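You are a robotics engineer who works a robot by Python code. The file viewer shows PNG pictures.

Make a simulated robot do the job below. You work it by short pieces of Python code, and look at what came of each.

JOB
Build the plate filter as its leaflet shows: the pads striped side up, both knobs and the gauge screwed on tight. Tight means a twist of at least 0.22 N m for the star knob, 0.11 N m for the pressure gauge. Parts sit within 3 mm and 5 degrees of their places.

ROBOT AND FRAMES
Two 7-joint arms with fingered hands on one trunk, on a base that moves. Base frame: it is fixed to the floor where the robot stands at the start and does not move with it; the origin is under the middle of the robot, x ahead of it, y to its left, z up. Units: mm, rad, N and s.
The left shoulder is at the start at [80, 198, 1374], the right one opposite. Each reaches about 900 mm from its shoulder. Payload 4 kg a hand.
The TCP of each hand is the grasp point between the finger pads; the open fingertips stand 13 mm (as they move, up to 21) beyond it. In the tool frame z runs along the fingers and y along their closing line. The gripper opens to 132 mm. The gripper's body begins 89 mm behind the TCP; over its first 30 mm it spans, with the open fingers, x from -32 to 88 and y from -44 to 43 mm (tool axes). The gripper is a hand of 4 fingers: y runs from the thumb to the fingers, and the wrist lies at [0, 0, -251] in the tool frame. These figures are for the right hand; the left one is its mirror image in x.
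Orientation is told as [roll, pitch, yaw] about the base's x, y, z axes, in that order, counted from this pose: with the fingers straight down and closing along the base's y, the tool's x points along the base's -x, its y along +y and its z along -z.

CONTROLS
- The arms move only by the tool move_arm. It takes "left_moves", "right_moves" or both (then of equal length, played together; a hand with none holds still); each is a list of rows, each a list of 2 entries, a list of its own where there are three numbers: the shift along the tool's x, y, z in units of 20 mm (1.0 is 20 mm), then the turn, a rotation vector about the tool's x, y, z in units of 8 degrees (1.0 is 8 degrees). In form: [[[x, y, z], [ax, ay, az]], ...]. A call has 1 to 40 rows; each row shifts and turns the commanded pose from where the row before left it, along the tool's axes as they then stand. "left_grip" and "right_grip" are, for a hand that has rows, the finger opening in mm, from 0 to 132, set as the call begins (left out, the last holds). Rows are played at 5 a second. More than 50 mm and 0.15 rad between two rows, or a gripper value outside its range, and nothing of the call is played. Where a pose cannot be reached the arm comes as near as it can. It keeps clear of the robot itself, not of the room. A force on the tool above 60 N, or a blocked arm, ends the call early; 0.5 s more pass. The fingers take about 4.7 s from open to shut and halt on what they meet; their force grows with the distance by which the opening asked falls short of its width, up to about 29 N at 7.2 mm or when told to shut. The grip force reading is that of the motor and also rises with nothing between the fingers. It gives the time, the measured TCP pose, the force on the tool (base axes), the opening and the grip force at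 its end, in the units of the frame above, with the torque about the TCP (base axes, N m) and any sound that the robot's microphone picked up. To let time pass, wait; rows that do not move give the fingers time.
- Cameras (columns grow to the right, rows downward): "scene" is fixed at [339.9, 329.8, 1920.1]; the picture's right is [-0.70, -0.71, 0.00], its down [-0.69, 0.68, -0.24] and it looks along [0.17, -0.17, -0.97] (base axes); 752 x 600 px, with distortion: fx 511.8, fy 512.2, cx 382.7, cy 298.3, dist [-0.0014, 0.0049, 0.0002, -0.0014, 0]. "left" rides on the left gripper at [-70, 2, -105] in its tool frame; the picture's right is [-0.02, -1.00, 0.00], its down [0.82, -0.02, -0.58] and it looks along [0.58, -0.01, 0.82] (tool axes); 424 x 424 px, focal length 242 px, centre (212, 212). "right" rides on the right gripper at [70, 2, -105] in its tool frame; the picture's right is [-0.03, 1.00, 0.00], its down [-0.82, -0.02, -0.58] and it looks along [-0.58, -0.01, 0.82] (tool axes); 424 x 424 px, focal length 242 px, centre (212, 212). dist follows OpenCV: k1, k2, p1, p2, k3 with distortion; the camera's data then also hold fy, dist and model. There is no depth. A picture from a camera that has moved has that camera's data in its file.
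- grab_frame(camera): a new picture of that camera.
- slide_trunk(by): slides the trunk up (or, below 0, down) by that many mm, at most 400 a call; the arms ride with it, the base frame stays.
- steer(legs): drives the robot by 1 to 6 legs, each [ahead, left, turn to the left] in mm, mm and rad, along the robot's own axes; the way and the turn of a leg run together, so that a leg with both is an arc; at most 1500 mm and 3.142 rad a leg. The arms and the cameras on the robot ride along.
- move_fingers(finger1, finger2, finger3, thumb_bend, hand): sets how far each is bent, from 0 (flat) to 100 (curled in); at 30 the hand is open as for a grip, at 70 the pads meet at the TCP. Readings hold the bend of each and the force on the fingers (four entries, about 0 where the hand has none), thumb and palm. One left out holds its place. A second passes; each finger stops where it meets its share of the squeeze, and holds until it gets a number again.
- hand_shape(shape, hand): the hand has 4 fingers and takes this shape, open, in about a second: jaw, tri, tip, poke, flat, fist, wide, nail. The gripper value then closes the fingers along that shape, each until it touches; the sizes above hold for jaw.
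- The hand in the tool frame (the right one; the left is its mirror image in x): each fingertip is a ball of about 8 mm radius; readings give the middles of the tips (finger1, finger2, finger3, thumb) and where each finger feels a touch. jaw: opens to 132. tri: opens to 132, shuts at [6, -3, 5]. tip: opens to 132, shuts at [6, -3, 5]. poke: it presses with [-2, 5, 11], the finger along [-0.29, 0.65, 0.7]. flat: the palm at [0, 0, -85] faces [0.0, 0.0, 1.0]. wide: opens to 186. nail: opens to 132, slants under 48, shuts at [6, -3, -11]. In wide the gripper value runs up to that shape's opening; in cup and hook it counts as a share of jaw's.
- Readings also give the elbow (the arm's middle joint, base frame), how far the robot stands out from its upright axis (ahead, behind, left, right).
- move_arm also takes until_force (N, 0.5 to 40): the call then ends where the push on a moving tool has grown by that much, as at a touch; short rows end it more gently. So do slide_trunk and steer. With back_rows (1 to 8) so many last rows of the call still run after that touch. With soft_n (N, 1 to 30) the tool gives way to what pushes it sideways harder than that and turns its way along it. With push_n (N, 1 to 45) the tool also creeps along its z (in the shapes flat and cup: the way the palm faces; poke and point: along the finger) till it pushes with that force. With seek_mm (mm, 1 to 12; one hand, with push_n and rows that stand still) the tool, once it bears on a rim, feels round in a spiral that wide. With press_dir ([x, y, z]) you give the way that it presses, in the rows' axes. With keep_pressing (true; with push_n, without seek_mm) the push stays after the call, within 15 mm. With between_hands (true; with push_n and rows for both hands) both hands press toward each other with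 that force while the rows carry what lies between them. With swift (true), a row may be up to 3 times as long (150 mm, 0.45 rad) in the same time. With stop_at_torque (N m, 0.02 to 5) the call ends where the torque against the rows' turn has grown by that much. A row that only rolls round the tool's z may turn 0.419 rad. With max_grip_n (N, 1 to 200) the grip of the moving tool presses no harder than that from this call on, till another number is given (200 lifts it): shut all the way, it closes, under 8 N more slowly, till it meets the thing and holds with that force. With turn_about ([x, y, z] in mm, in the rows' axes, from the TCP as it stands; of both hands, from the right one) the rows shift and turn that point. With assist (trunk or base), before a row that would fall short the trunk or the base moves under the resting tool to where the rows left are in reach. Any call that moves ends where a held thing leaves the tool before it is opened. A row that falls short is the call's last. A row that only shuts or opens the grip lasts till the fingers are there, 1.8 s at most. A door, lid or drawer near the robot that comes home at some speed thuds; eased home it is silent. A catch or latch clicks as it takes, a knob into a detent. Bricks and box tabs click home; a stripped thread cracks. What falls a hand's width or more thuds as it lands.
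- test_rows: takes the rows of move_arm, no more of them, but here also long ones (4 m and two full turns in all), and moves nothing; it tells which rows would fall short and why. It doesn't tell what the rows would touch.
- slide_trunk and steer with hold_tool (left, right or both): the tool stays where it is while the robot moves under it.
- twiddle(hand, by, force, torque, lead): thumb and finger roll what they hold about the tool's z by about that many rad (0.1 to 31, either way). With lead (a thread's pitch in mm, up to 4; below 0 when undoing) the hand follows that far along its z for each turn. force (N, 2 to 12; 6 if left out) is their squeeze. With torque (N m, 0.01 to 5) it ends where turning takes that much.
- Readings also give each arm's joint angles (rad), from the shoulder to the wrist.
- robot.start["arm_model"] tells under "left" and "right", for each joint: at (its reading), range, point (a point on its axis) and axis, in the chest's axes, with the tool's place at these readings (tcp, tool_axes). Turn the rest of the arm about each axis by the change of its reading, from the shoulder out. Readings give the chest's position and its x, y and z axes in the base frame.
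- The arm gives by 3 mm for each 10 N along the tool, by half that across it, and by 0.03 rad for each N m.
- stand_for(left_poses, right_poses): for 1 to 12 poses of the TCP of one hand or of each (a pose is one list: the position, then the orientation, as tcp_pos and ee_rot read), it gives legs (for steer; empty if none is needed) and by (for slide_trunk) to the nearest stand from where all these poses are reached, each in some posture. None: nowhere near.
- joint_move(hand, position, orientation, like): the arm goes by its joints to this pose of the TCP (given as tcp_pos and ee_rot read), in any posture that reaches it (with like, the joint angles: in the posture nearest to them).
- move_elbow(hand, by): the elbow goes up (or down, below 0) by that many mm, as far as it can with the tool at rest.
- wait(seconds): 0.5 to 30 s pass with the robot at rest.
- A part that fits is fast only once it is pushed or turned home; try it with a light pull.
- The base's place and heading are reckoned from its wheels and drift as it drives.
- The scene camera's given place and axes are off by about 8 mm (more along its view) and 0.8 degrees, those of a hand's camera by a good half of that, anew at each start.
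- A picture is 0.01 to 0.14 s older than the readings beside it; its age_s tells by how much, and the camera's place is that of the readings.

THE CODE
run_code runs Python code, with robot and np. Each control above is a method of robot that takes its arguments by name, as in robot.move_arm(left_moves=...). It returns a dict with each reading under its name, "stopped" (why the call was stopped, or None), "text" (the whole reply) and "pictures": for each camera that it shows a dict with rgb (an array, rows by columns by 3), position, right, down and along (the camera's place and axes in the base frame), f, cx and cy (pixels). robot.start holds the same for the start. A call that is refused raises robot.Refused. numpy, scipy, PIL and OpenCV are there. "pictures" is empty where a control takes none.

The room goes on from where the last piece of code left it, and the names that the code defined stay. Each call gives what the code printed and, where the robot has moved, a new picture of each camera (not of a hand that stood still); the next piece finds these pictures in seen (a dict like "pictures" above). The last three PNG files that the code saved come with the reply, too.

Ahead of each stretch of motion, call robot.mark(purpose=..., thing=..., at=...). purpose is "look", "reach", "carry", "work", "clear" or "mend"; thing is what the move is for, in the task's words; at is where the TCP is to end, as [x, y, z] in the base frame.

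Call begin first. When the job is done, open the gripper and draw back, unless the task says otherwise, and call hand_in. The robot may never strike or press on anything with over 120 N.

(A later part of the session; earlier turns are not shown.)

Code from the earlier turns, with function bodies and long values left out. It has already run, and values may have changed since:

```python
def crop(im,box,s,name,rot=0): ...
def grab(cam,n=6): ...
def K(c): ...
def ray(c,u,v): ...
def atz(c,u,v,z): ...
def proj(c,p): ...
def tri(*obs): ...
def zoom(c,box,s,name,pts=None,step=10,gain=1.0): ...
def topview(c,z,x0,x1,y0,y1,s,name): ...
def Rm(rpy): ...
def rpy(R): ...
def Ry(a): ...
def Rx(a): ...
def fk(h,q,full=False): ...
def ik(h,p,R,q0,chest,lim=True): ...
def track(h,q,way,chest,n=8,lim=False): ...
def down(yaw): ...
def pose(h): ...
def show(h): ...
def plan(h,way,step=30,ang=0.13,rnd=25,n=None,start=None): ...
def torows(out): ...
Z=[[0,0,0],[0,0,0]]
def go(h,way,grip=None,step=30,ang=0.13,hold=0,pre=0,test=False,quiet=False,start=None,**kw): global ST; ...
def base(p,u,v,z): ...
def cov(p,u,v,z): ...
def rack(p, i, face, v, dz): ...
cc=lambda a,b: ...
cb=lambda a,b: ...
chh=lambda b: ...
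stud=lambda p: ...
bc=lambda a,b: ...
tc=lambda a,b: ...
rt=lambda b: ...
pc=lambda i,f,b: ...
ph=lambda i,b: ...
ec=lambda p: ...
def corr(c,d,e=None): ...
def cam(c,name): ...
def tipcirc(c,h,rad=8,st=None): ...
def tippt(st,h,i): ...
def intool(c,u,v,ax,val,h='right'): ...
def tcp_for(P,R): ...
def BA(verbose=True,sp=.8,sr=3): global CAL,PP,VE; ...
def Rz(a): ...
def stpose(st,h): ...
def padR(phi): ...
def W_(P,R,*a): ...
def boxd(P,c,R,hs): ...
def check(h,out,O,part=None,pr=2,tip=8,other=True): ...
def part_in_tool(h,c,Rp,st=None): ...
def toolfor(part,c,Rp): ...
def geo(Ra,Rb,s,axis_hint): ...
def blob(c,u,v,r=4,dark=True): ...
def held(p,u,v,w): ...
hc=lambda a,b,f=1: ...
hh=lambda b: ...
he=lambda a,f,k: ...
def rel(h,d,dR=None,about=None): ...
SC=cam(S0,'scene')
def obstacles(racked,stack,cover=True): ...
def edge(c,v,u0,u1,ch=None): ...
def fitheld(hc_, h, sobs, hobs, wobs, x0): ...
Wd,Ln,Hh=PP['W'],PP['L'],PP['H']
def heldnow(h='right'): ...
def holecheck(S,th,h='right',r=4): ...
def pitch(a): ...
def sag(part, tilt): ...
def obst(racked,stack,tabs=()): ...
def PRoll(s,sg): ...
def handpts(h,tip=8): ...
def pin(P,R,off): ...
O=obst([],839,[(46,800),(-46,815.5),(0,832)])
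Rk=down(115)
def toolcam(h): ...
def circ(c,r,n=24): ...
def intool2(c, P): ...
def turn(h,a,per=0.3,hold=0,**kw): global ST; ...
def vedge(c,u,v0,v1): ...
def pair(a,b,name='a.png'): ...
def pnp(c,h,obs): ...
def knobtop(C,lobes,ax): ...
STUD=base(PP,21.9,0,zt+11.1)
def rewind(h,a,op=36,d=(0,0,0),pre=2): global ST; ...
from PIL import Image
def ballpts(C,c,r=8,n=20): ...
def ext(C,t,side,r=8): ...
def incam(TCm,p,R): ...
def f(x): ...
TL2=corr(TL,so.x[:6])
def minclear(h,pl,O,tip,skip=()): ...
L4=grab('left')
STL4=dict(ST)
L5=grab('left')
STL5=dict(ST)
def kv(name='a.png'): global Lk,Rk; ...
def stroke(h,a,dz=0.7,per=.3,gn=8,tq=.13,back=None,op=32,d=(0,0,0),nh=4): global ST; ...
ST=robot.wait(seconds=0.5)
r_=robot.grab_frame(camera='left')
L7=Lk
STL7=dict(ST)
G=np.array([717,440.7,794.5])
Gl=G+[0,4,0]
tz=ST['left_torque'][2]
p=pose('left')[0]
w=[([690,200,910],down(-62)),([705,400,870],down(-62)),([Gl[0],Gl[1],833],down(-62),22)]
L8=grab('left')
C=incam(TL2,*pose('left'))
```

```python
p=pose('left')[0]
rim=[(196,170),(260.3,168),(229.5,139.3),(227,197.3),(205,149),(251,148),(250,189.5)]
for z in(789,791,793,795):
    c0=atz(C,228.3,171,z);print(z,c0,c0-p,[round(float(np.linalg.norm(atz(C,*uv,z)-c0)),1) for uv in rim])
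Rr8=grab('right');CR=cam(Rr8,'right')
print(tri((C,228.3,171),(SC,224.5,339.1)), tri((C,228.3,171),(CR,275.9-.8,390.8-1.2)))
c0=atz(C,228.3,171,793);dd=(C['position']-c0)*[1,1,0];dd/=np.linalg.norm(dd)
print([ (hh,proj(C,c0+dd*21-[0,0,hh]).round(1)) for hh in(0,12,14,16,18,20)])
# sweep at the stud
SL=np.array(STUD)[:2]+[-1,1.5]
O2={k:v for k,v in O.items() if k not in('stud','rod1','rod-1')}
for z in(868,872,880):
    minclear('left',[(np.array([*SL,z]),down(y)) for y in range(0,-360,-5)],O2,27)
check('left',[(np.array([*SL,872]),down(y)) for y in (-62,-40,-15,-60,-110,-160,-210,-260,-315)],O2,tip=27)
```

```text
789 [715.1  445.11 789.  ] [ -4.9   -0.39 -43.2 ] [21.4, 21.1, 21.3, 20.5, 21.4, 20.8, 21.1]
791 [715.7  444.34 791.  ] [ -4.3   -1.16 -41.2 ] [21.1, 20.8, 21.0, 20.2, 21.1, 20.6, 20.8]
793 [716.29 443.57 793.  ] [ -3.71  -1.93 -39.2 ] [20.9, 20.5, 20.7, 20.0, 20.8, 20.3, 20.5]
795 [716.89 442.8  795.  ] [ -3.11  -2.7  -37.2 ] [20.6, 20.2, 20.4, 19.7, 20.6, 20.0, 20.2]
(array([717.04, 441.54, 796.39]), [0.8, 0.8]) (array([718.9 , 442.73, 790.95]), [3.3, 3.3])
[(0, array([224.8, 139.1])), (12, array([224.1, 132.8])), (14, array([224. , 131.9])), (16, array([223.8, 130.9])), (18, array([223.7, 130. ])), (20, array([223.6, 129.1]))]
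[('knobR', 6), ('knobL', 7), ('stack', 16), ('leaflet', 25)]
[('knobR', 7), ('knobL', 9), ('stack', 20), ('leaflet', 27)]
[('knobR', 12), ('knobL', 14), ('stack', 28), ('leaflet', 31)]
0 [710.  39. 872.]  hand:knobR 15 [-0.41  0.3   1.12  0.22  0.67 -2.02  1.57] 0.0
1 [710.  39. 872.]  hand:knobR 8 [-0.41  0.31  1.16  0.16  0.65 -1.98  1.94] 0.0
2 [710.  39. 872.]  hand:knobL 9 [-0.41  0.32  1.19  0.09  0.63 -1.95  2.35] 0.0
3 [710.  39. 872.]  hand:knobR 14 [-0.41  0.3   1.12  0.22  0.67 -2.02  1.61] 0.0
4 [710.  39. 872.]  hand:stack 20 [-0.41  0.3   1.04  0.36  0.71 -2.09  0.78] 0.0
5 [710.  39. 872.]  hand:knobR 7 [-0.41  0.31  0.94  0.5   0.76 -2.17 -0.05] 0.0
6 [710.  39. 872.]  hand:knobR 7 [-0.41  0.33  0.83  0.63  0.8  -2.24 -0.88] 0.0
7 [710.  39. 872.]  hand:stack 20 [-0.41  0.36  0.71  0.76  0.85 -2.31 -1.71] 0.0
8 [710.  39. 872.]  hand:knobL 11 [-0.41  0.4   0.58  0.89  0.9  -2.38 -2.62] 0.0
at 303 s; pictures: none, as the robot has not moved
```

```python
go('left',[rel('left',[-3.5,-2.1,-18]),rel('left',[-3.5,-2.1,-39.5])],grip=42,step=12,hold=1)
L9=grab('left');STL9=dict(ST)
zoom(L9,(150,130,300,270),7,'a.png',np.vstack([proj(TL2,circ([0,0,0],20.7,12)),proj(TL2,[0,0,0])[None]]),gain=1.4)
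print(blob(L9,224,204,4))
```

```text
t 304.4 stopped: None
left pos [714.3, 443.0, 793.2] rot [0.0, 0.001, -1.082] F [-0.4, 0.4, 0.7] T [-0.01, 0.02, 0.03] gap 41.4 gf 0.1 [0.0, 0.0, 0.1, 0.1, 0.0, 0.1]
 q [0.38, 0.321, 0.84, 0.363, 0.583, -1.845, 0.693] elbow [431.4, 330.3, 1097.4] chest [148.6, 51.9, 1289.9] tips [[-18.2, 28.7, 6.3], [17.8, 27.7, 4.9], [18.0, -27.9, 4.9], [-18.2, -28.5, 4.9]]
  > left joints allow a turn about the tool's z of: [3.84, -2.269]
(np.float64(219.96), np.float64(204.79))
at 304 s; pictures: scene, left, a.png
```

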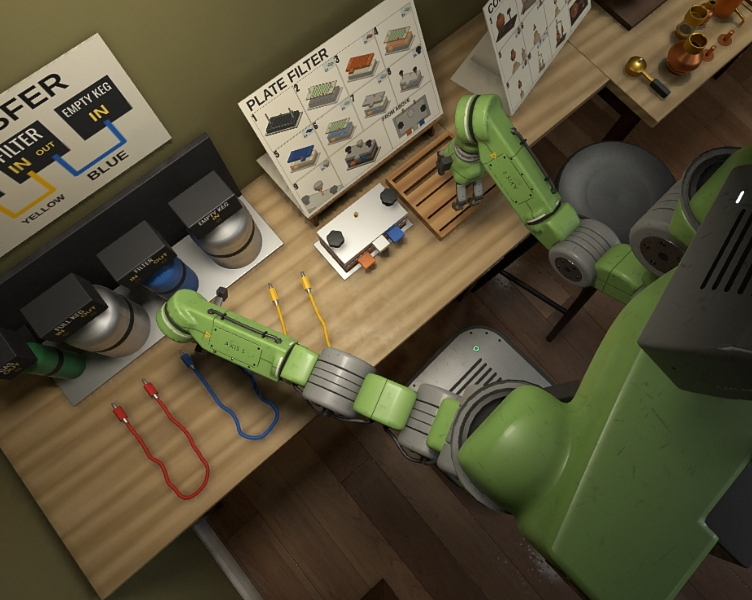

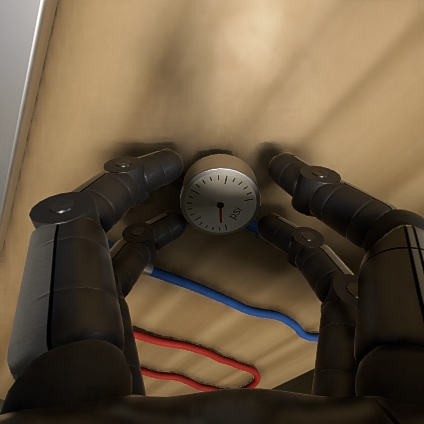

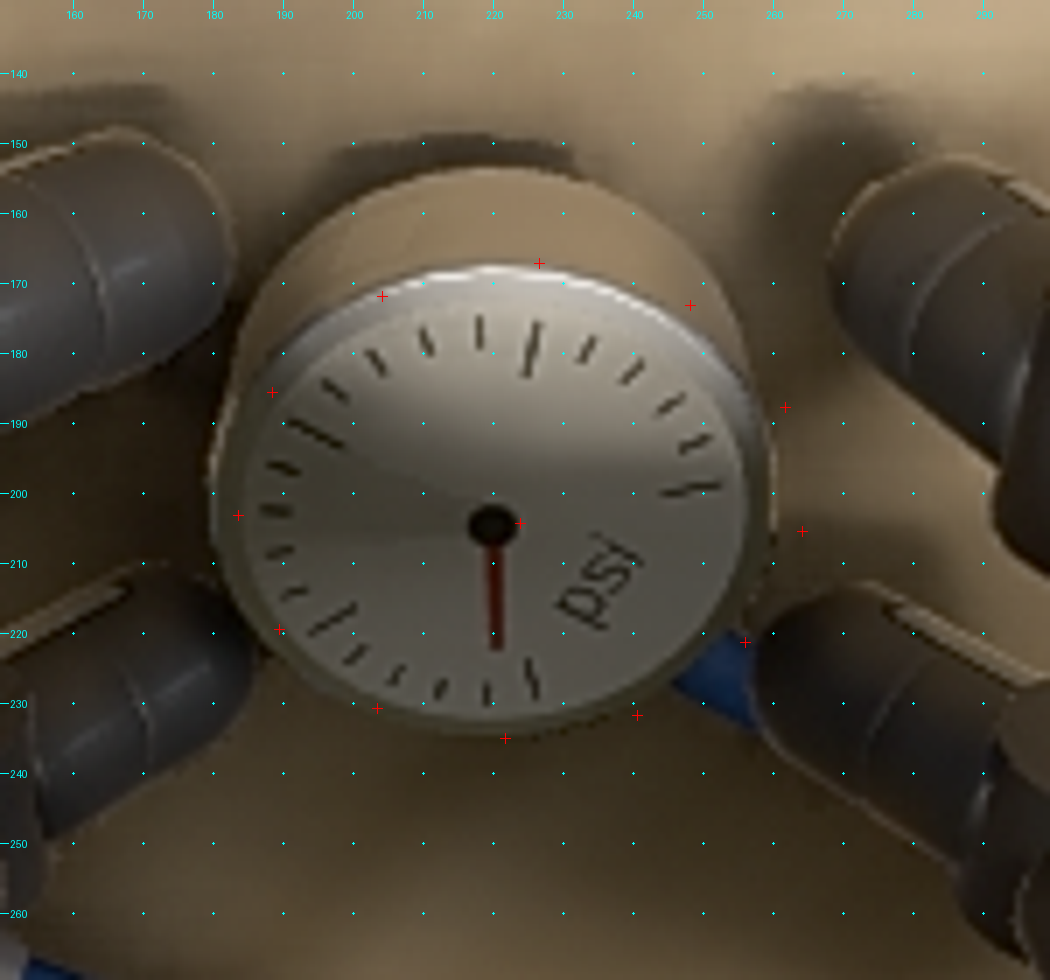

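```python
ST=robot.move_arm(left_moves=[[[0,1.8/20,0.5/20],[0,0,0]]]+[Z]*5,left_grip=0,max_grip_n=14);show('left')
L10=grab('left');STL10=dict(ST)
zoom(L10,(150,130,300,270),7,'a.png',np.vstack([proj(TL2,circ([0,0,0],20.7,12)),proj(TL2,[0,0,0])[None]]),gain=1.4)
print(blob(L10,224,204,4))
# stud in the left arm's frame, from pictures taken at the left rod
obs=[]
for Lx,Sx,uv in[(L4,STL4,(336.5,127)),(L5,STL5,(349.5,137.5)),(L7,STL7,(289,14.5))]:
    Cx=incam(TL2,*stpose(Sx,'left'));print(atz(Cx,*uv,850));obs.append((Cx,*uv))
print(tri(*obs))
zoom(L4,(315,105,355,145),12,'b.png',[(336.5,127)]);zoom(L5,(328,115,368,155),12,'c.png',[(349.5,137.5)]);zoom(L7,(268,0,308,40),12,'d.png',[(289,14.5)])
I=np.hstack([np.array(Image.open(n+'.png')) for n in 'bcd']);import os;os.remove('c.png');os.remove('d.png');Image.fromarray(I).save('b.png')
p=pose('left')[0]
for y in(-15,-25,-35):
    w=[(p+[0,0,35],down(-62),15),([700,380,870],down(-60)),([690,190,918],down(-42)),([706,60,922],down(y-2)),([*SL,900],down(y),15)]
    go('left',w+[([*SL,872],down(y))],test=True)
```

```text
t 306.1 stopped: None
left pos [716.4, 443.5, 793.6] rot [0.0, 0.001, -1.082] F [-0.1, 0.2, -0.4] T [0.03, 0.0, -0.03] gap 22.3 gf 9.6 [10.5, 8.7, 10.7, 0.0, 9.1, 0.0]
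 q [0.38, 0.333, 0.829, 0.36, 0.579, -1.84, 0.691] elbow [433.7, 331.8, 1098.2] chest [148.7, 51.9, 1289.9] tips [[-18.0, 18.3, 4.2], [18.8, 17.4, 4.7], [18.1, -18.2, 4.1], [-18.6, -17.5, 5.1]]
  > left_mean force: [-0.05, 0.05, 0.16]
  > left_touch: [[-15.0, 15.3, 4.1], [15.2, 13.9, 4.2], [15.4, -14.1, 4.0], [-16.7, -13.4, 5.1]]
  > left joints allow a turn about the tool's z of: [3.84, -2.269]
(np.float64(223.65), np.float64(206.44))
[711.22  39.49 850.  ]
[710.05  39.11 850.  ]
[710.75  39.02 850.  ]
(array([710.61,  39.1 , 849.74]), [0.5, 0.6, 0.2])
19 every row is in reach
left fingertips at the last pose, as now bent (base frame): [[732.0, 51.0, 867.0], [697.0, 60.0, 867.0], [688.0, 26.0, 866.0], [724.0, 17.0, 866.0]]
19 every row is in reach
left fingertips at the last pose, as now bent (base frame): [[734.0, 47.0, 867.0], [701.0, 61.0, 867.0], [686.0, 30.0, 866.0], [720.0, 15.0, 866.0]]
19 every row is in reach
left fingertips at the last pose, as now bent (base frame): [[735.0, 43.0, 867.0], [705.0, 62.0, 867.0], [685.0, 34.0, 866.0], [716.0, 13.0, 866.0]]
at 306 s; pictures: scene, left, a.png, b.png
```

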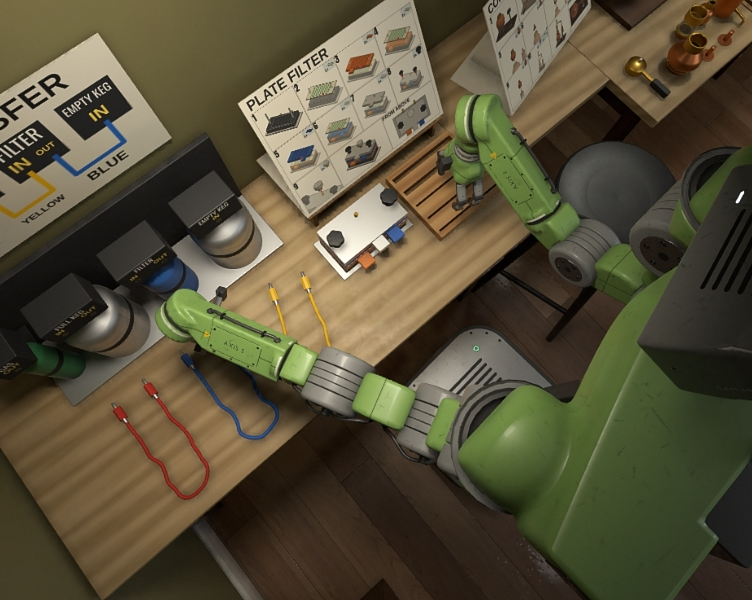

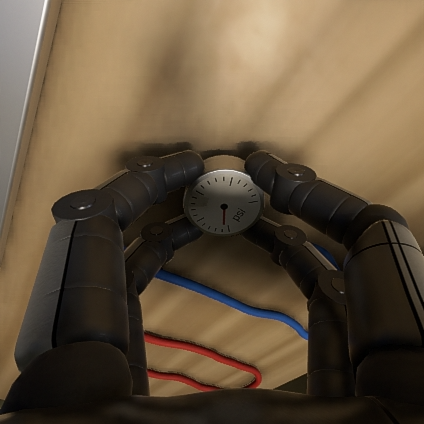

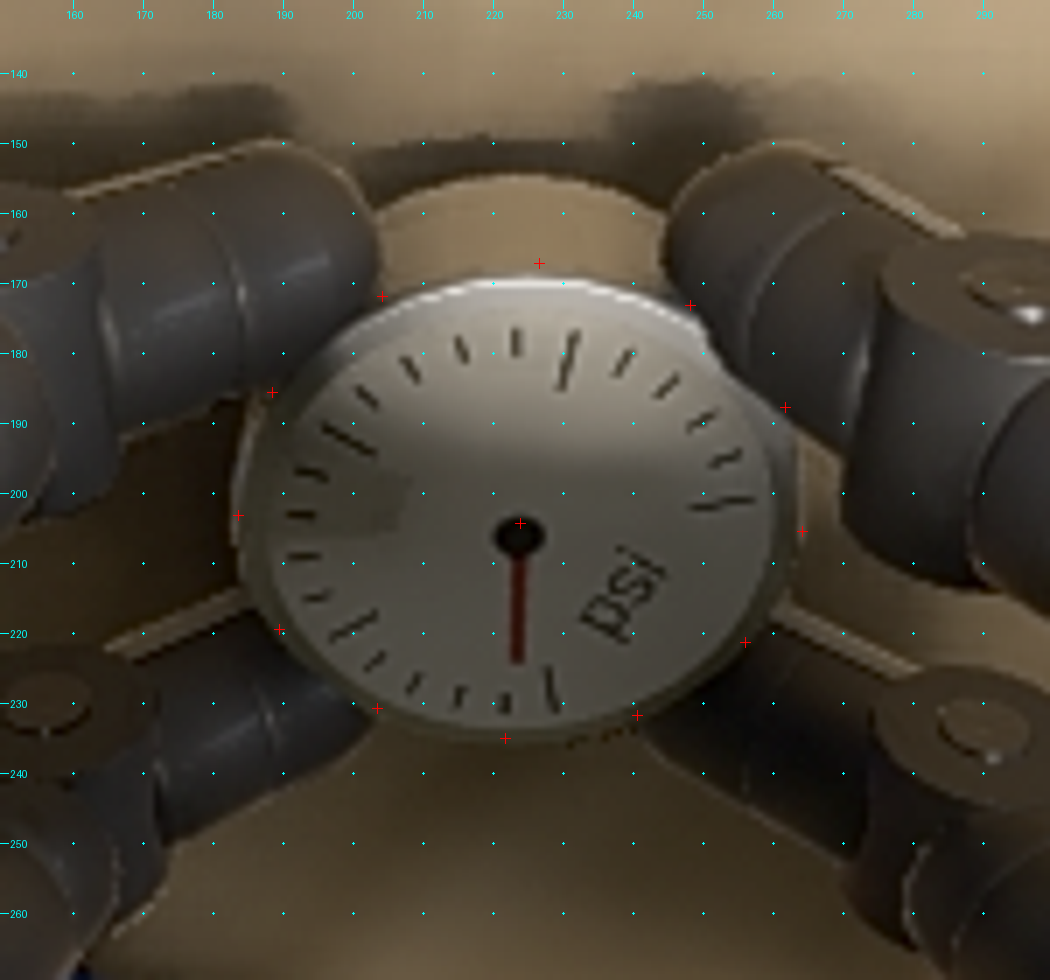

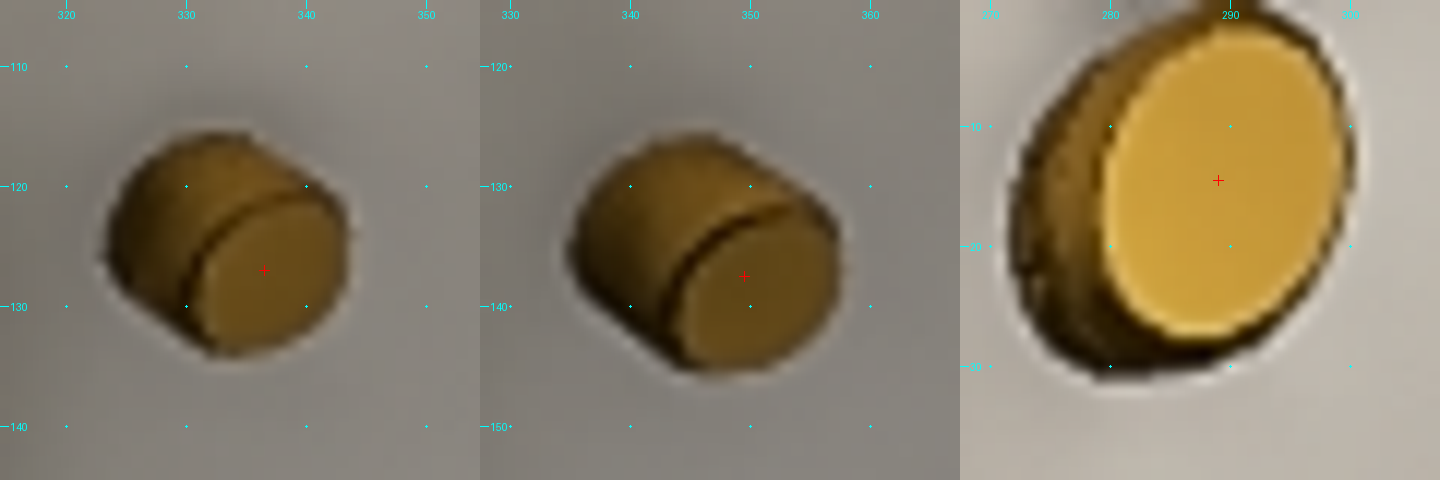

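```python
SL=np.array([710.6,39.1])
w=[(p+[0,0,35],down(-62),15),([700,380,870],down(-60)),([690,190,922],down(-42)),([707,58,922],down(-17)),([*SL,900],down(-15),15)]
pl=plan('left',w);m=minclear('left',pl,O,20,skip=('table',))
gm=min(float(boxd(np.array(circ(p_-[0,0,32],11,8)+circ(p_-[0,0,18],21,12)),np.array(O[n][0]),O[n][1],np.array(O[n][2])).min()) for p_,R_ in pl for n in('knobL','stack','stud'));print('gauge clearance',gm)
t=robot.test_rows(left_moves=torows(pl))['text'];print(t)
assert m>19 and gm>12 and t.startswith('every')
robot.mark(purpose='carry',thing='pressure gauge',at=[710.6,39.1,880])
go('left',w,hold=1)
L11=grab('left');STL11=dict(ST);Rr11=grab('right')
C=incam(TL2,*pose('left'));CR=cam(Rr11,'right');p=pose('left')[0]
zoom(L11,(160,110,290,250),7,'a.png',np.vstack([proj(TL2,[[0,0,p[2]-839],[0,0,p[2]-850],[0,0,32.5],[0,0,0]])]),gain=1.5)
zoom(Rr11,(150,300,240,390),11,'b.png',proj(CR,[[*STUD[:2],z] for z in(839,850,868,882)]),gain=1.5)
```

```text
[('knobL', 32), ('kegs', 33), ('knobR', 34), ('stud', 40)]
gauge clearance 17.0
every row is in reach
left fingertips at the last pose, as now bent (base frame): [[732.0, 51.0, 895.0], [697.0, 59.0, 895.0], [688.0, 26.0, 894.0], [724.0, 17.0, 894.0]]
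t 311.1 stopped: None
left pos [711.8, 37.2, 900.1] rot [0.0, -0.006, -0.264] F [0.1, -0.4, 0.2] T [0.0, 0.02, 0.0] gap 21.9 gf 10.2 [14.9, 14.8, 15.3, 0.0, 14.9, 0.0]
 q [-0.412, 0.311, 1.276, 0.035, 0.644, -1.974, 2.367] elbow [425.2, 157.0, 1170.4] chest [147.5, 49.2, 1293.2] tips [[-18.0, 18.3, 4.2], [18.0, 18.5, 4.6], [18.1, -17.5, 3.3], [-18.6, -17.5, 5.1]]
  > left_touch: [[-15.7, 13.9, 5.4], [15.4, 13.9, 5.5], [15.3, -13.5, 4.2], [-15.9, -13.9, 4.9]]
  > left joints allow a turn about the tool's z of: [5.76, -0.524]
at 311 s; pictures: scene, left, a.png, b.png
```

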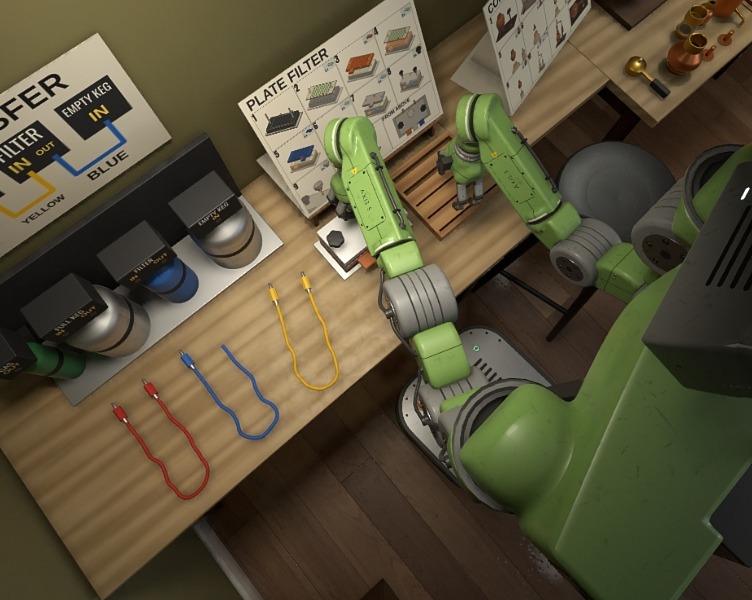

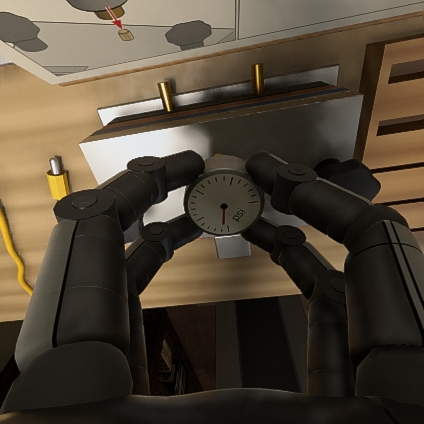

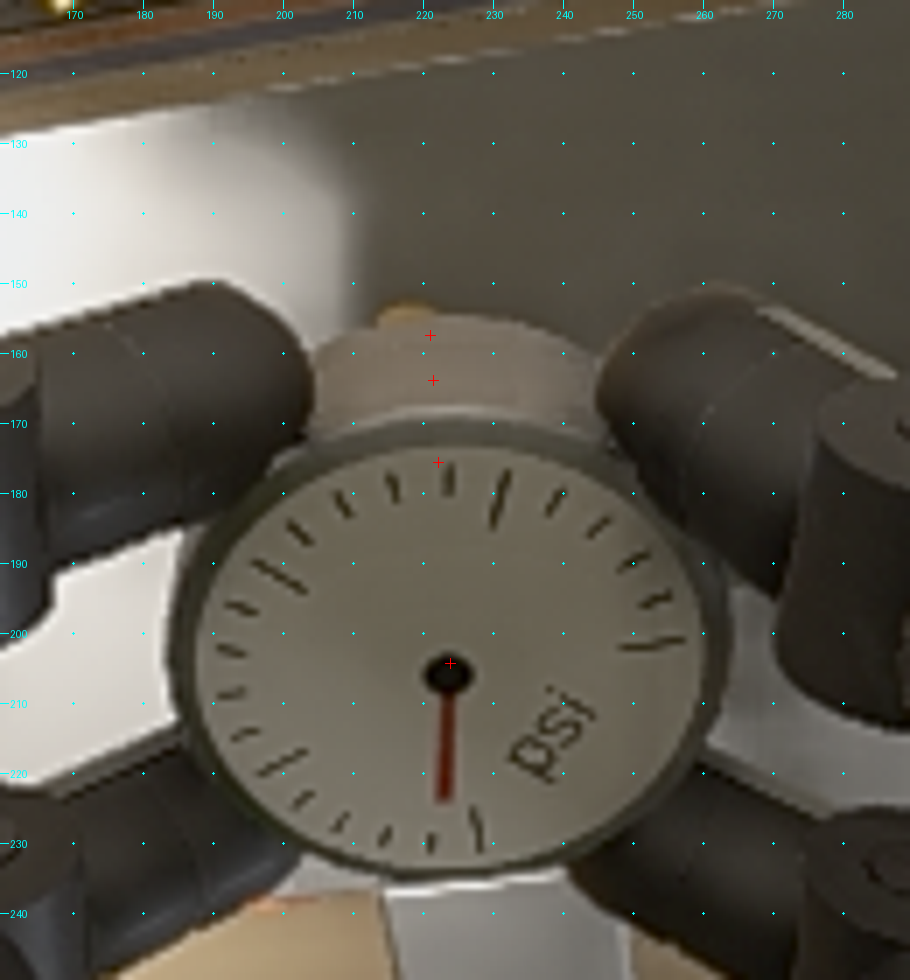

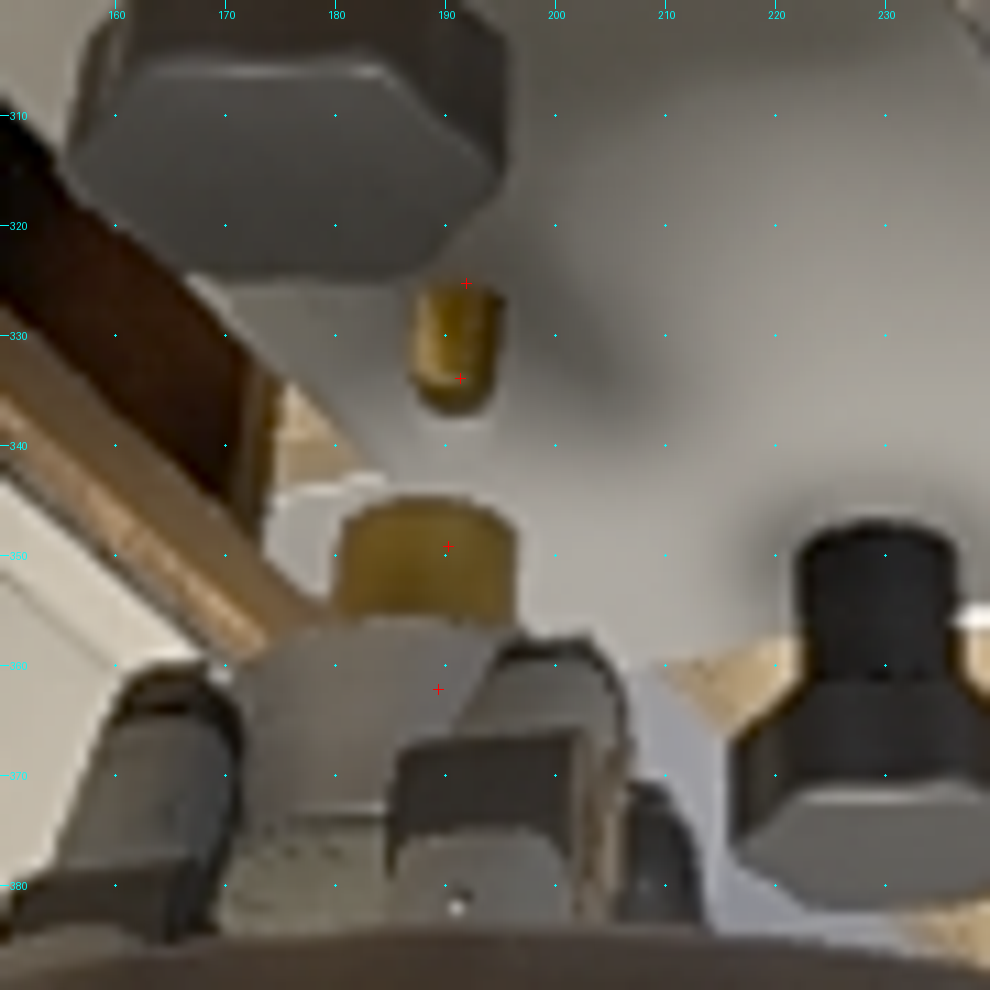

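```python
go('left',[rel('left',[-0.3,2.5,-7]),rel('left',[-0.3,2.5,-13])],step=6,hold=1)
L12=grab('left');STL12=dict(ST);Rr12=grab('right')
zoom(Rr12,(165,315,220,370),14,'b.png',proj(CR,[[*STUD[:2],z] for z in(839,850,860,870)])-[.6,0],gain=1.5)
zoom(L11,(150,55,280,120),7,'a.png');zoom(L12,(150,55,280,120),7,'c.png')
Image.fromarray(np.vstack([np.array(Image.open(n+'.png')) for n in 'ac'])).save('a.png');os.remove('c.png')
```

```text
t 312.4 stopped: None
left pos [709.7, 40.3, 885.6] rot [0.0, -0.006, -0.264] F [0.4, -0.3, -0.9] T [-0.03, 0.01, 0.0] gap 22.0 gf 9.9 [10.7, 11.7, 12.6, 0.1, 12.0, 0.0]
 q [-0.407, 0.286, 1.258, 0.075, 0.642, -1.97, 2.358] elbow [423.4, 162.0, 1159.0] chest [148.5, 48.7, 1289.8] tips [[-18.0, 18.1, 4.9], [18.0, 18.5, 4.6], [17.4, -17.4, 3.8], [-18.7, -17.4, 4.8]]
  > left_touch: [[-14.7, 14.6, 4.9], [15.2, 14.1, 4.8], [14.9, -14.6, 5.7], [-14.3, -14.4, 4.8]]
  > left joints allow a turn about the tool's z of: [5.76, -0.524]
at 312 s; pictures: scene, left, b.png, a.png
```

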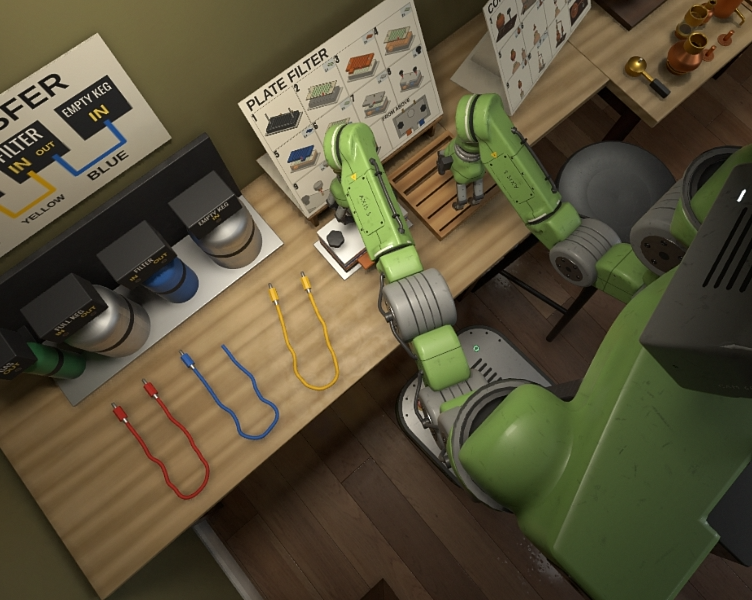

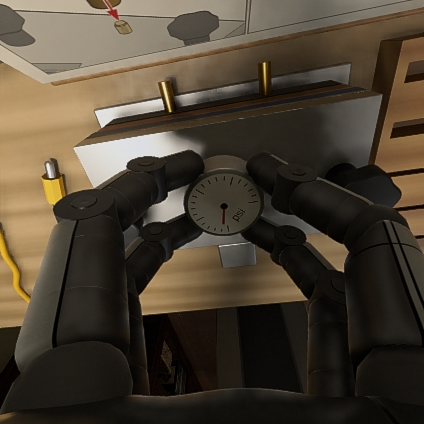

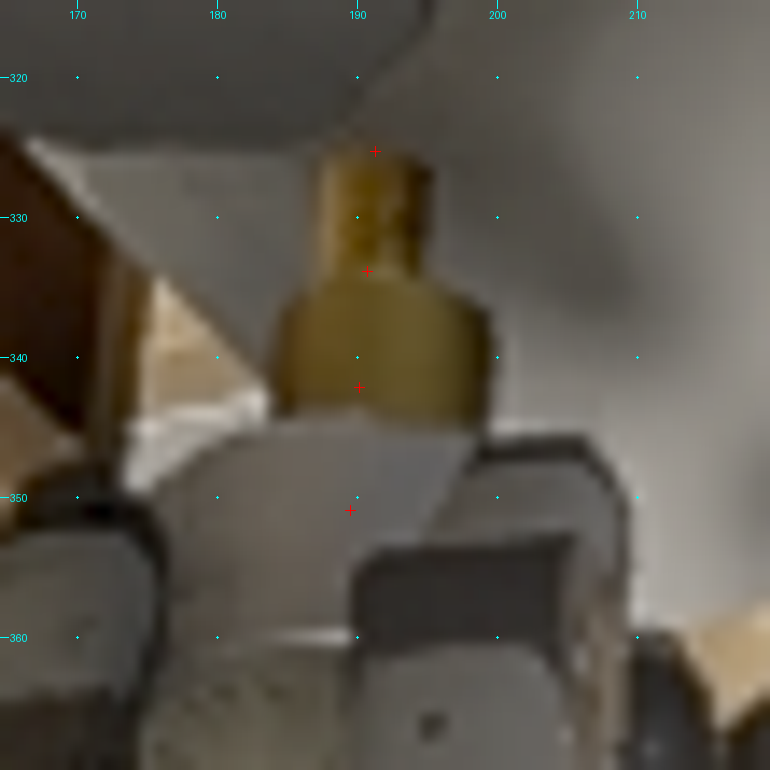

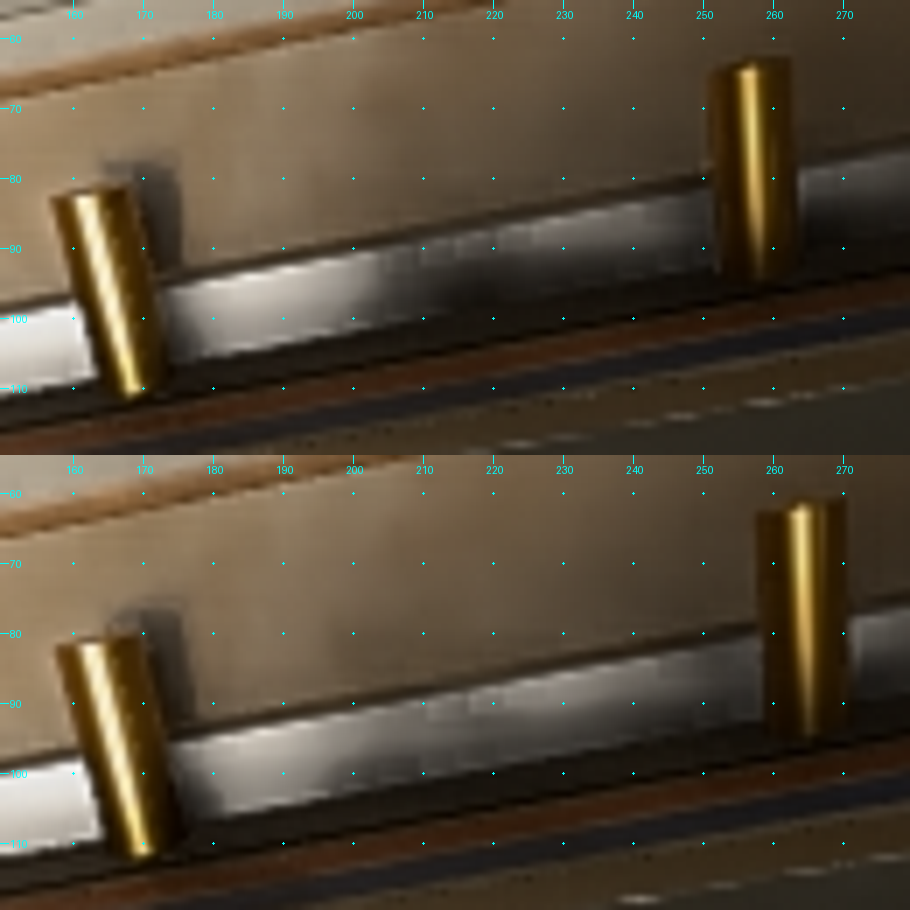

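```python
go('left',[rel('left',[1.3,-0.9,-1]),rel('left',[1.3,-0.9,-13])],step=1.8,until_force=2.5)
def gv():
    global Lk,Rk
    Rk=grab('right',4);Lk=grab('left',4)
    zoom(Lk,(170,135,280,245),7,'a.png',np.vstack([proj(TL2,circ([0,0,0],20.7,12)),proj(TL2,[0,0,0])[None]]),gain=1.4)
    zoom(Rk,(163,312,218,367),14,'b.png',gain=1.5)
    Image.fromarray(np.hstack([np.array(Image.open('a.png')),np.array(Image.open('b.png'))])).save('a.png');os.remove('b.png')
    print('hub',blob(Lk,224,205,4))
gv()
```

```text
t 313.9 stopped: stopped in row 5 (left hand): the force on the tool changed by as much as was asked; the commanded pose now lies on the row's line, as far along as the tool got
left pos [711.4, 40.9, 884.9] rot [0.0, -0.005, -0.264] F [-0.5, -0.9, -0.3] T [-0.06, 0.02, -0.02] gap 22.1 gf 12.1 [13.0, 13.0, 14.0, 0.1, 14.1, 0.0]
 q [-0.405, 0.295, 1.241, 0.075, 0.639, -1.96, 2.351] elbow [424.3, 163.9, 1158.6] chest [148.5, 48.6, 1289.8] tips [[-18.0, 18.1, 4.9], [18.5, 17.7, 3.1], [17.4, -17.4, 3.8], [-19.0, -17.1, 4.8]]
  > left_touch: [[-14.5, 14.1, 4.6], [15.0, 13.8, 4.3], [14.7, -14.4, 4.3], [-15.1, -13.8, 4.9]]
  > left joints allow a turn about the tool's z of: [5.76, -0.524]
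  > stopped in row 5 (left hand): the force on the tool changed by as much as was asked; the commanded pose now lies on the row's line, as far along as the tool got
hub (np.float64(223.68), np.float64(206.27))
at 314 s; pictures: scene, left, a.png
```

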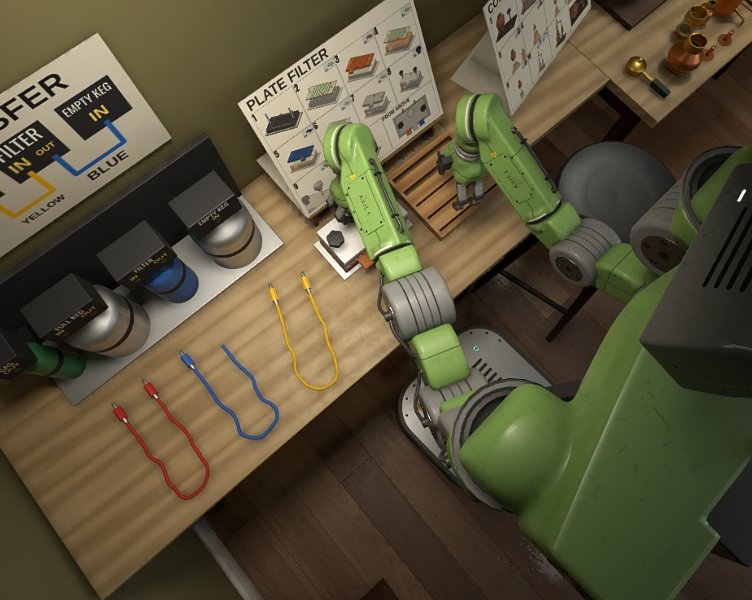

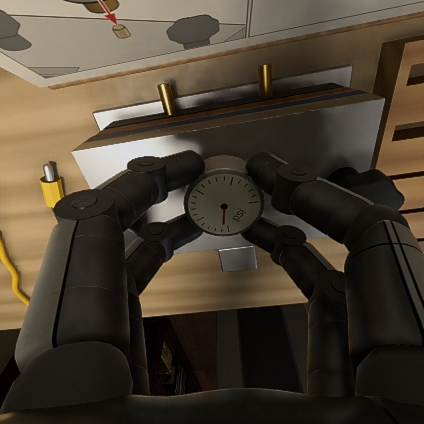

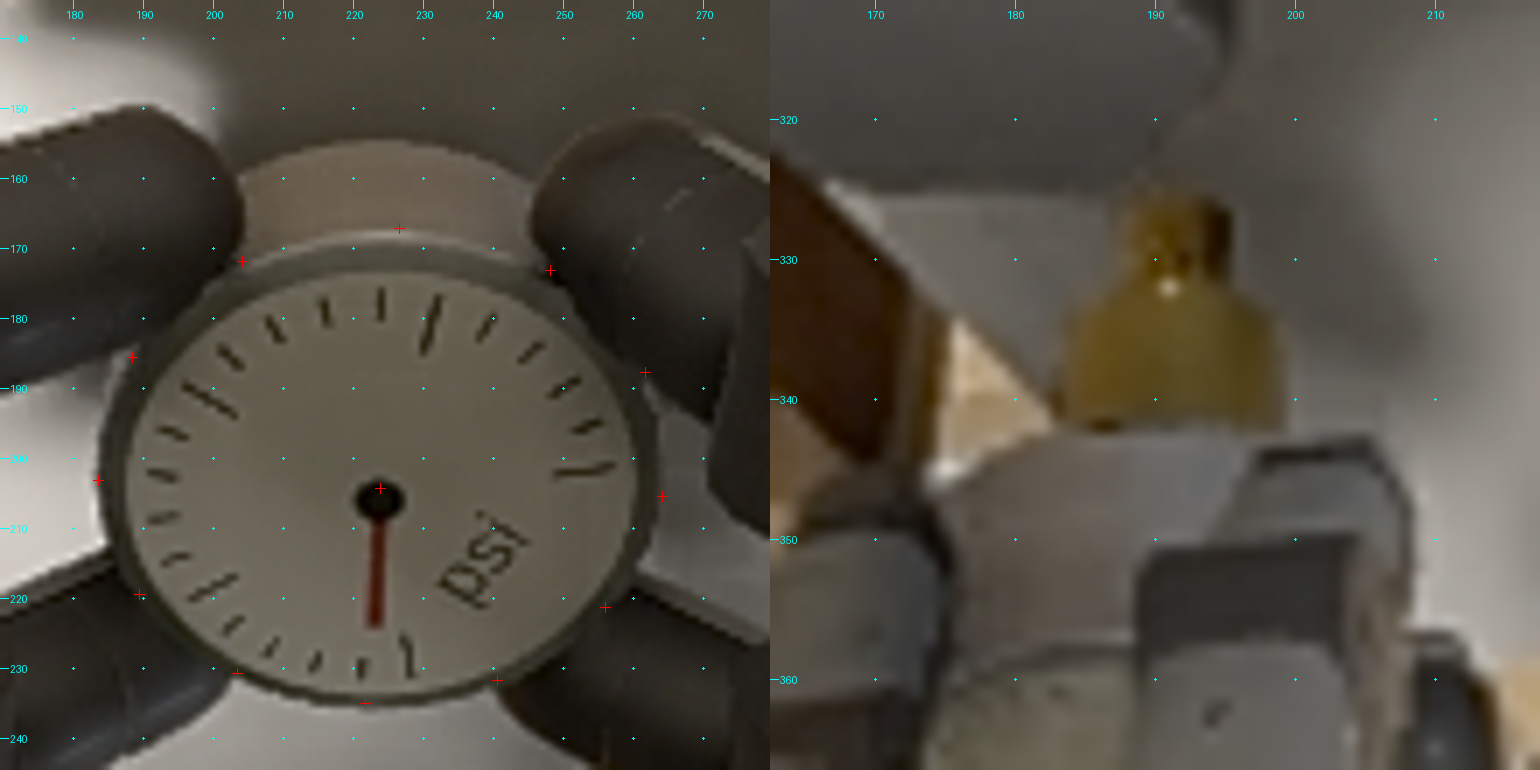

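```python
L13=Lk;STL13=dict(ST)
ims=[]
for Lx in(L11,L13):
    row=[]
    for b in[(62,130,102,160),(352,82,392,112)]:
        zoom(Lx,b,16,'a.png',step=5,gain=1.5);row.append(np.array(Image.open('a.png')))
    ims.append(np.hstack(row))
Image.fromarray(np.vstack(ims)).save('a.png')
```

```text
at 314 s; pictures: a.png
```

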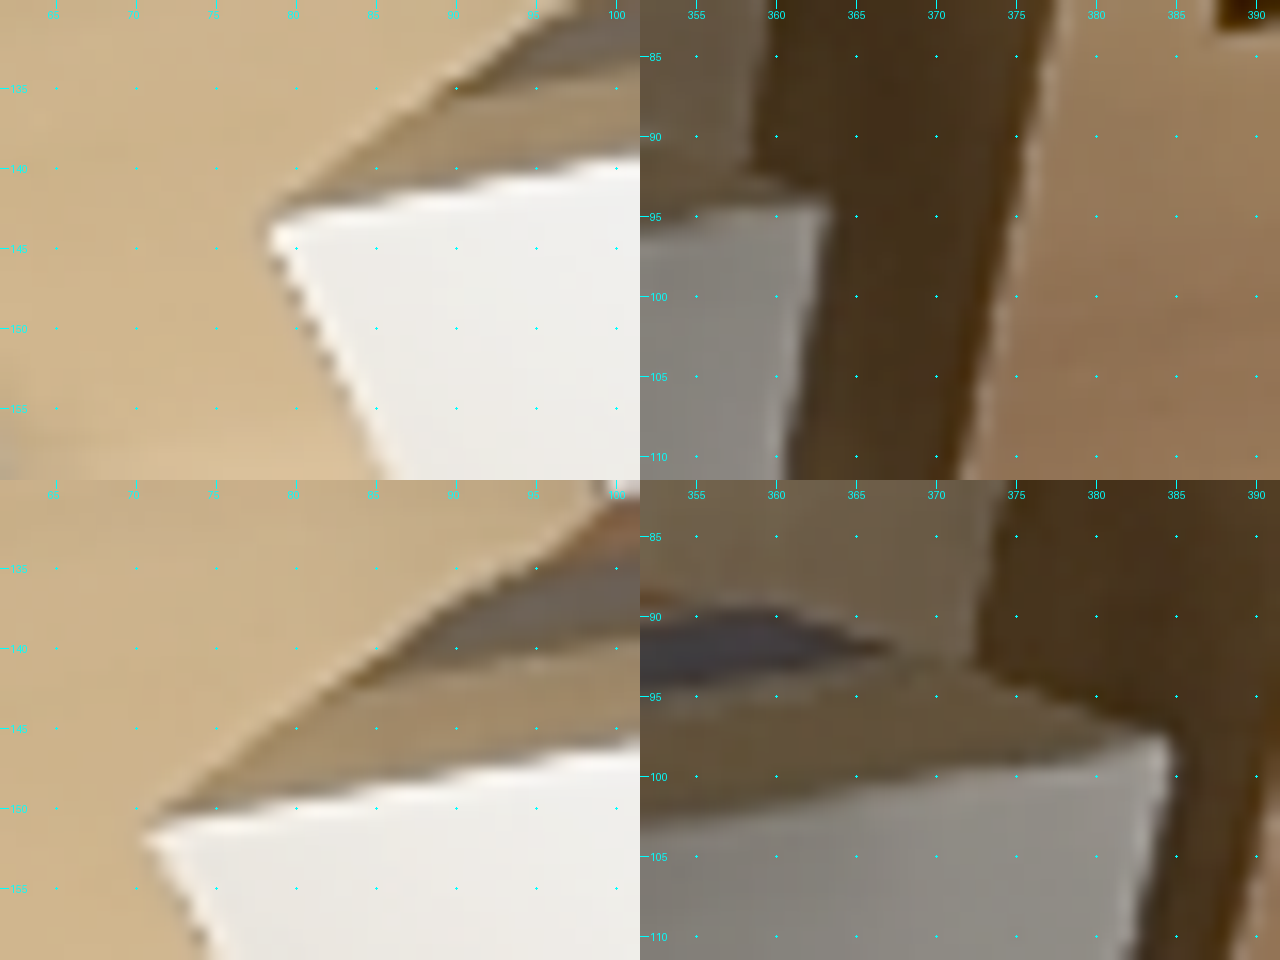

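```python
for Sx,a,b in[(STL11,(77.8,143.3),(363.7,93.9)),(STL13,(70,151.2),(385,97.5))]:
    p_,R_=stpose(Sx,'left');Cx=incam(TL2,p_,R_)
    zs=np.arange(830,850,.1);z=zs[np.argmin([abs(np.linalg.norm(atz(Cx,*a,z)-atz(Cx,*b,z))-2*Ln) for z in zs])]
    A,B=atz(Cx,*a,z),atz(Cx,*b,z);v=(A-B)/np.linalg.norm(A-B);u=np.array([v[1],-v[0],0])
    st_=(A+B)/2-u*(Wd-21.9);print(z,st_,st_-(p_+32*R_[:,2]))
print(atz(incam(TL2,*stpose(STL11,'left')),217.6,152.7,839)-5*np.array([.966,-.26,0]))
```

```text
840.3000000000023 [711.77  39.   840.3 ] [ -0.22   1.85 -27.8 ]
841.8000000000027 [711.37  39.6  841.8 ] [ -0.18  -1.26 -11.1 ]
[711.36  40.01 839.  ]
at 314 s; pictures: none, as the robot has not moved
```

```python
robot.mark(purpose='work',thing='pressure gauge',at=[711.2,39.7,873])
d=pose('left')[1].T@np.array([-0.2,-1.1,0])
ST=robot.move_arm(left_moves=[[(d/20).tolist(),[0,0,0]]]+[Z]*4+[[[0,0,0],[0,0,float(np.degrees(.2)/8)]]]*8,push_n=3,soft_n=4,stop_at_torque=.12);show('left');gv()
```

```text
t 317.0 stopped: None
left pos [709.8, 39.1, 876.4] rot [0.003, 0.0, -1.867] F [1.7, -1.7, 1.3] T [-0.05, -0.01, -0.01] gap 21.7 gf 13.6 [16.2, 16.1, 13.7, 0.0, 14.8, 0.0]
 q [-0.405, 0.278, 1.103, 0.3, 0.695, -2.061, 0.805] elbow [423.7, 160.5, 1131.1] chest [148.1, 48.4, 1289.8] tips [[-17.6, 18.6, 4.4], [18.1, 17.3, 3.6], [17.9, -18.1, 5.1], [-19.0, -17.1, 4.8]]
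  > left_touch: [[-14.9, 13.8, 4.3], [14.6, 13.9, 3.3], [14.7, -13.8, 5.7], [-16.4, -14.1, 4.8]]
  > left joints allow a turn about the tool's z of: [4.014, -2.269]
hub (np.float64(223.73), np.float64(206.12))
at 317 s; pictures: scene, left, a.png
```

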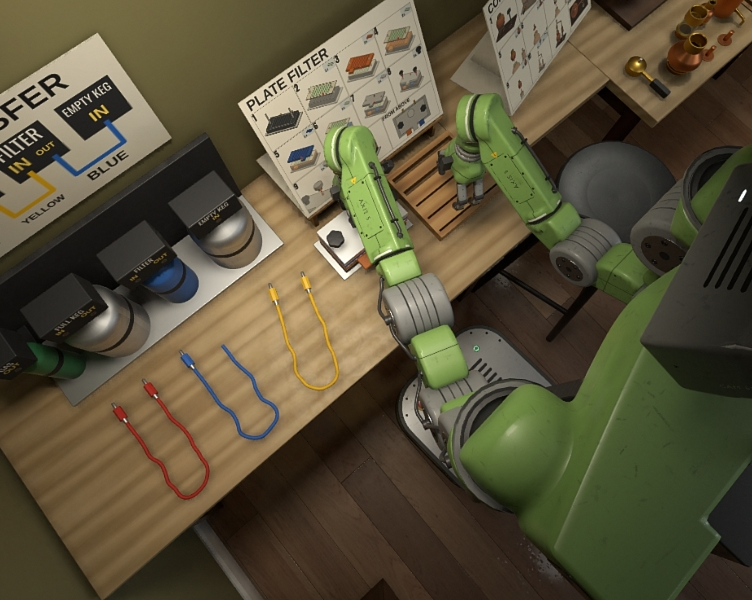

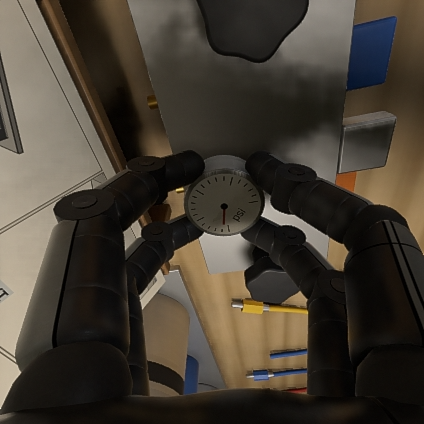

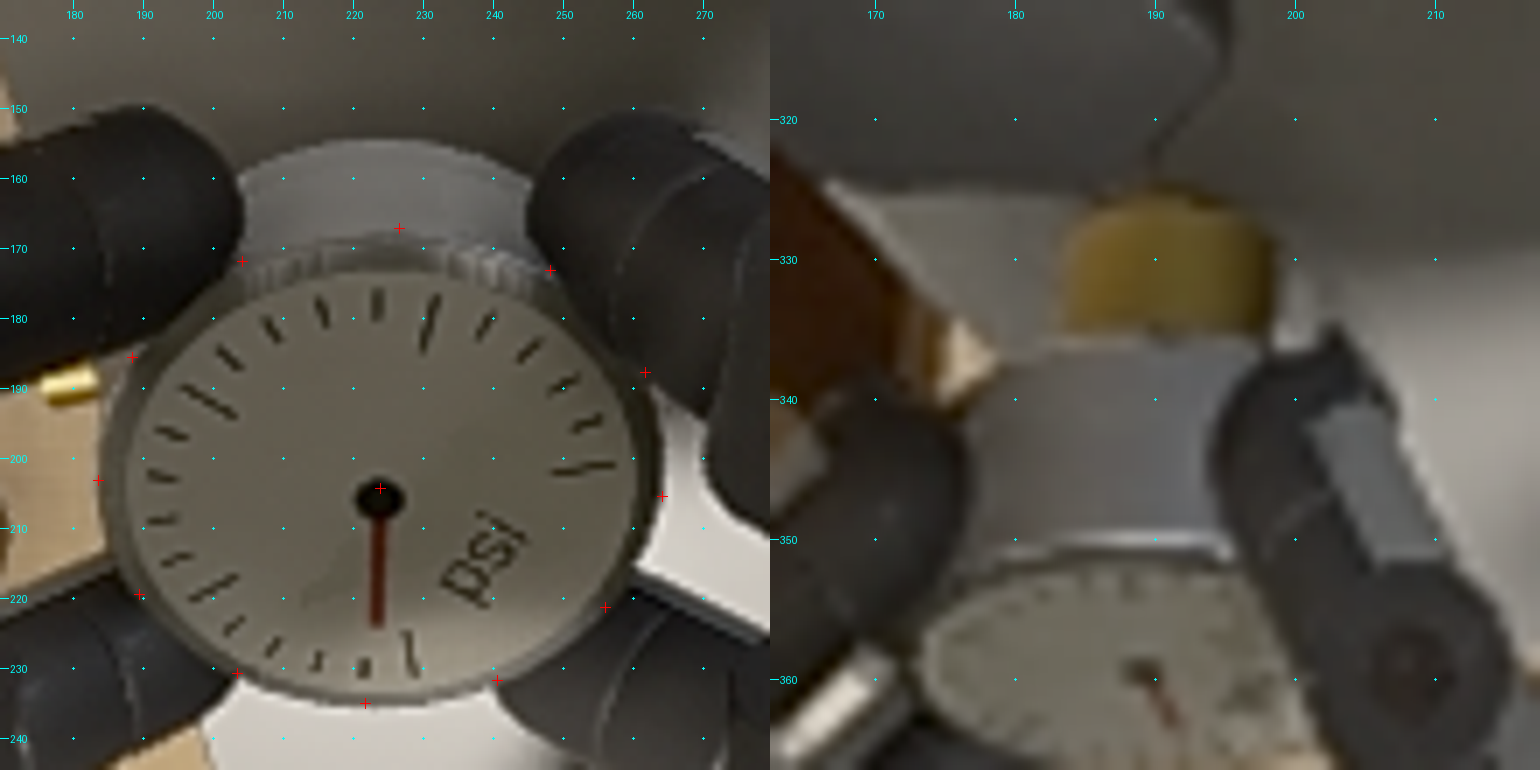

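```python
turn('left',3.65,per=.22,push_n=1.5,soft_n=4,stop_at_torque=.1,max_grip_n=8);gv()
print(blob(Rk,189,359,2))
```

```text
t 320.9 stopped: None
left pos [709.6, 39.7, 877.7] rot [0.0, 0.003, 0.768] F [-0.7, -3.9, 1.2] T [-0.01, 0.0, 0.01] gap 22.6 gf 8.1 [8.8, 10.2, 11.0, 0.0, 9.4, 0.0]
 q [-0.403, 0.353, 0.703, 0.789, 0.869, -2.337, -2.674] elbow [428.9, 159.8, 1081.0] chest [146.7, 49.7, 1289.8] tips [[-18.0, 18.1, 4.9], [17.5, 17.7, 5.2], [17.9, -18.1, 5.1], [-19.5, -18.6, 4.9]]
  > left_touch: [[-15.4, 13.4, 4.6], [15.0, 13.2, 4.9], [15.1, -15.0, 5.2], [-15.6, -14.0, 6.5]]
  > left joints allow a turn about the tool's z of: [0.349, -5.934]
hub (np.float64(224.72), np.float64(205.9))
(np.float64(189.56), np.float64(358.47))
at 321 s; pictures: scene, left, a.png
```

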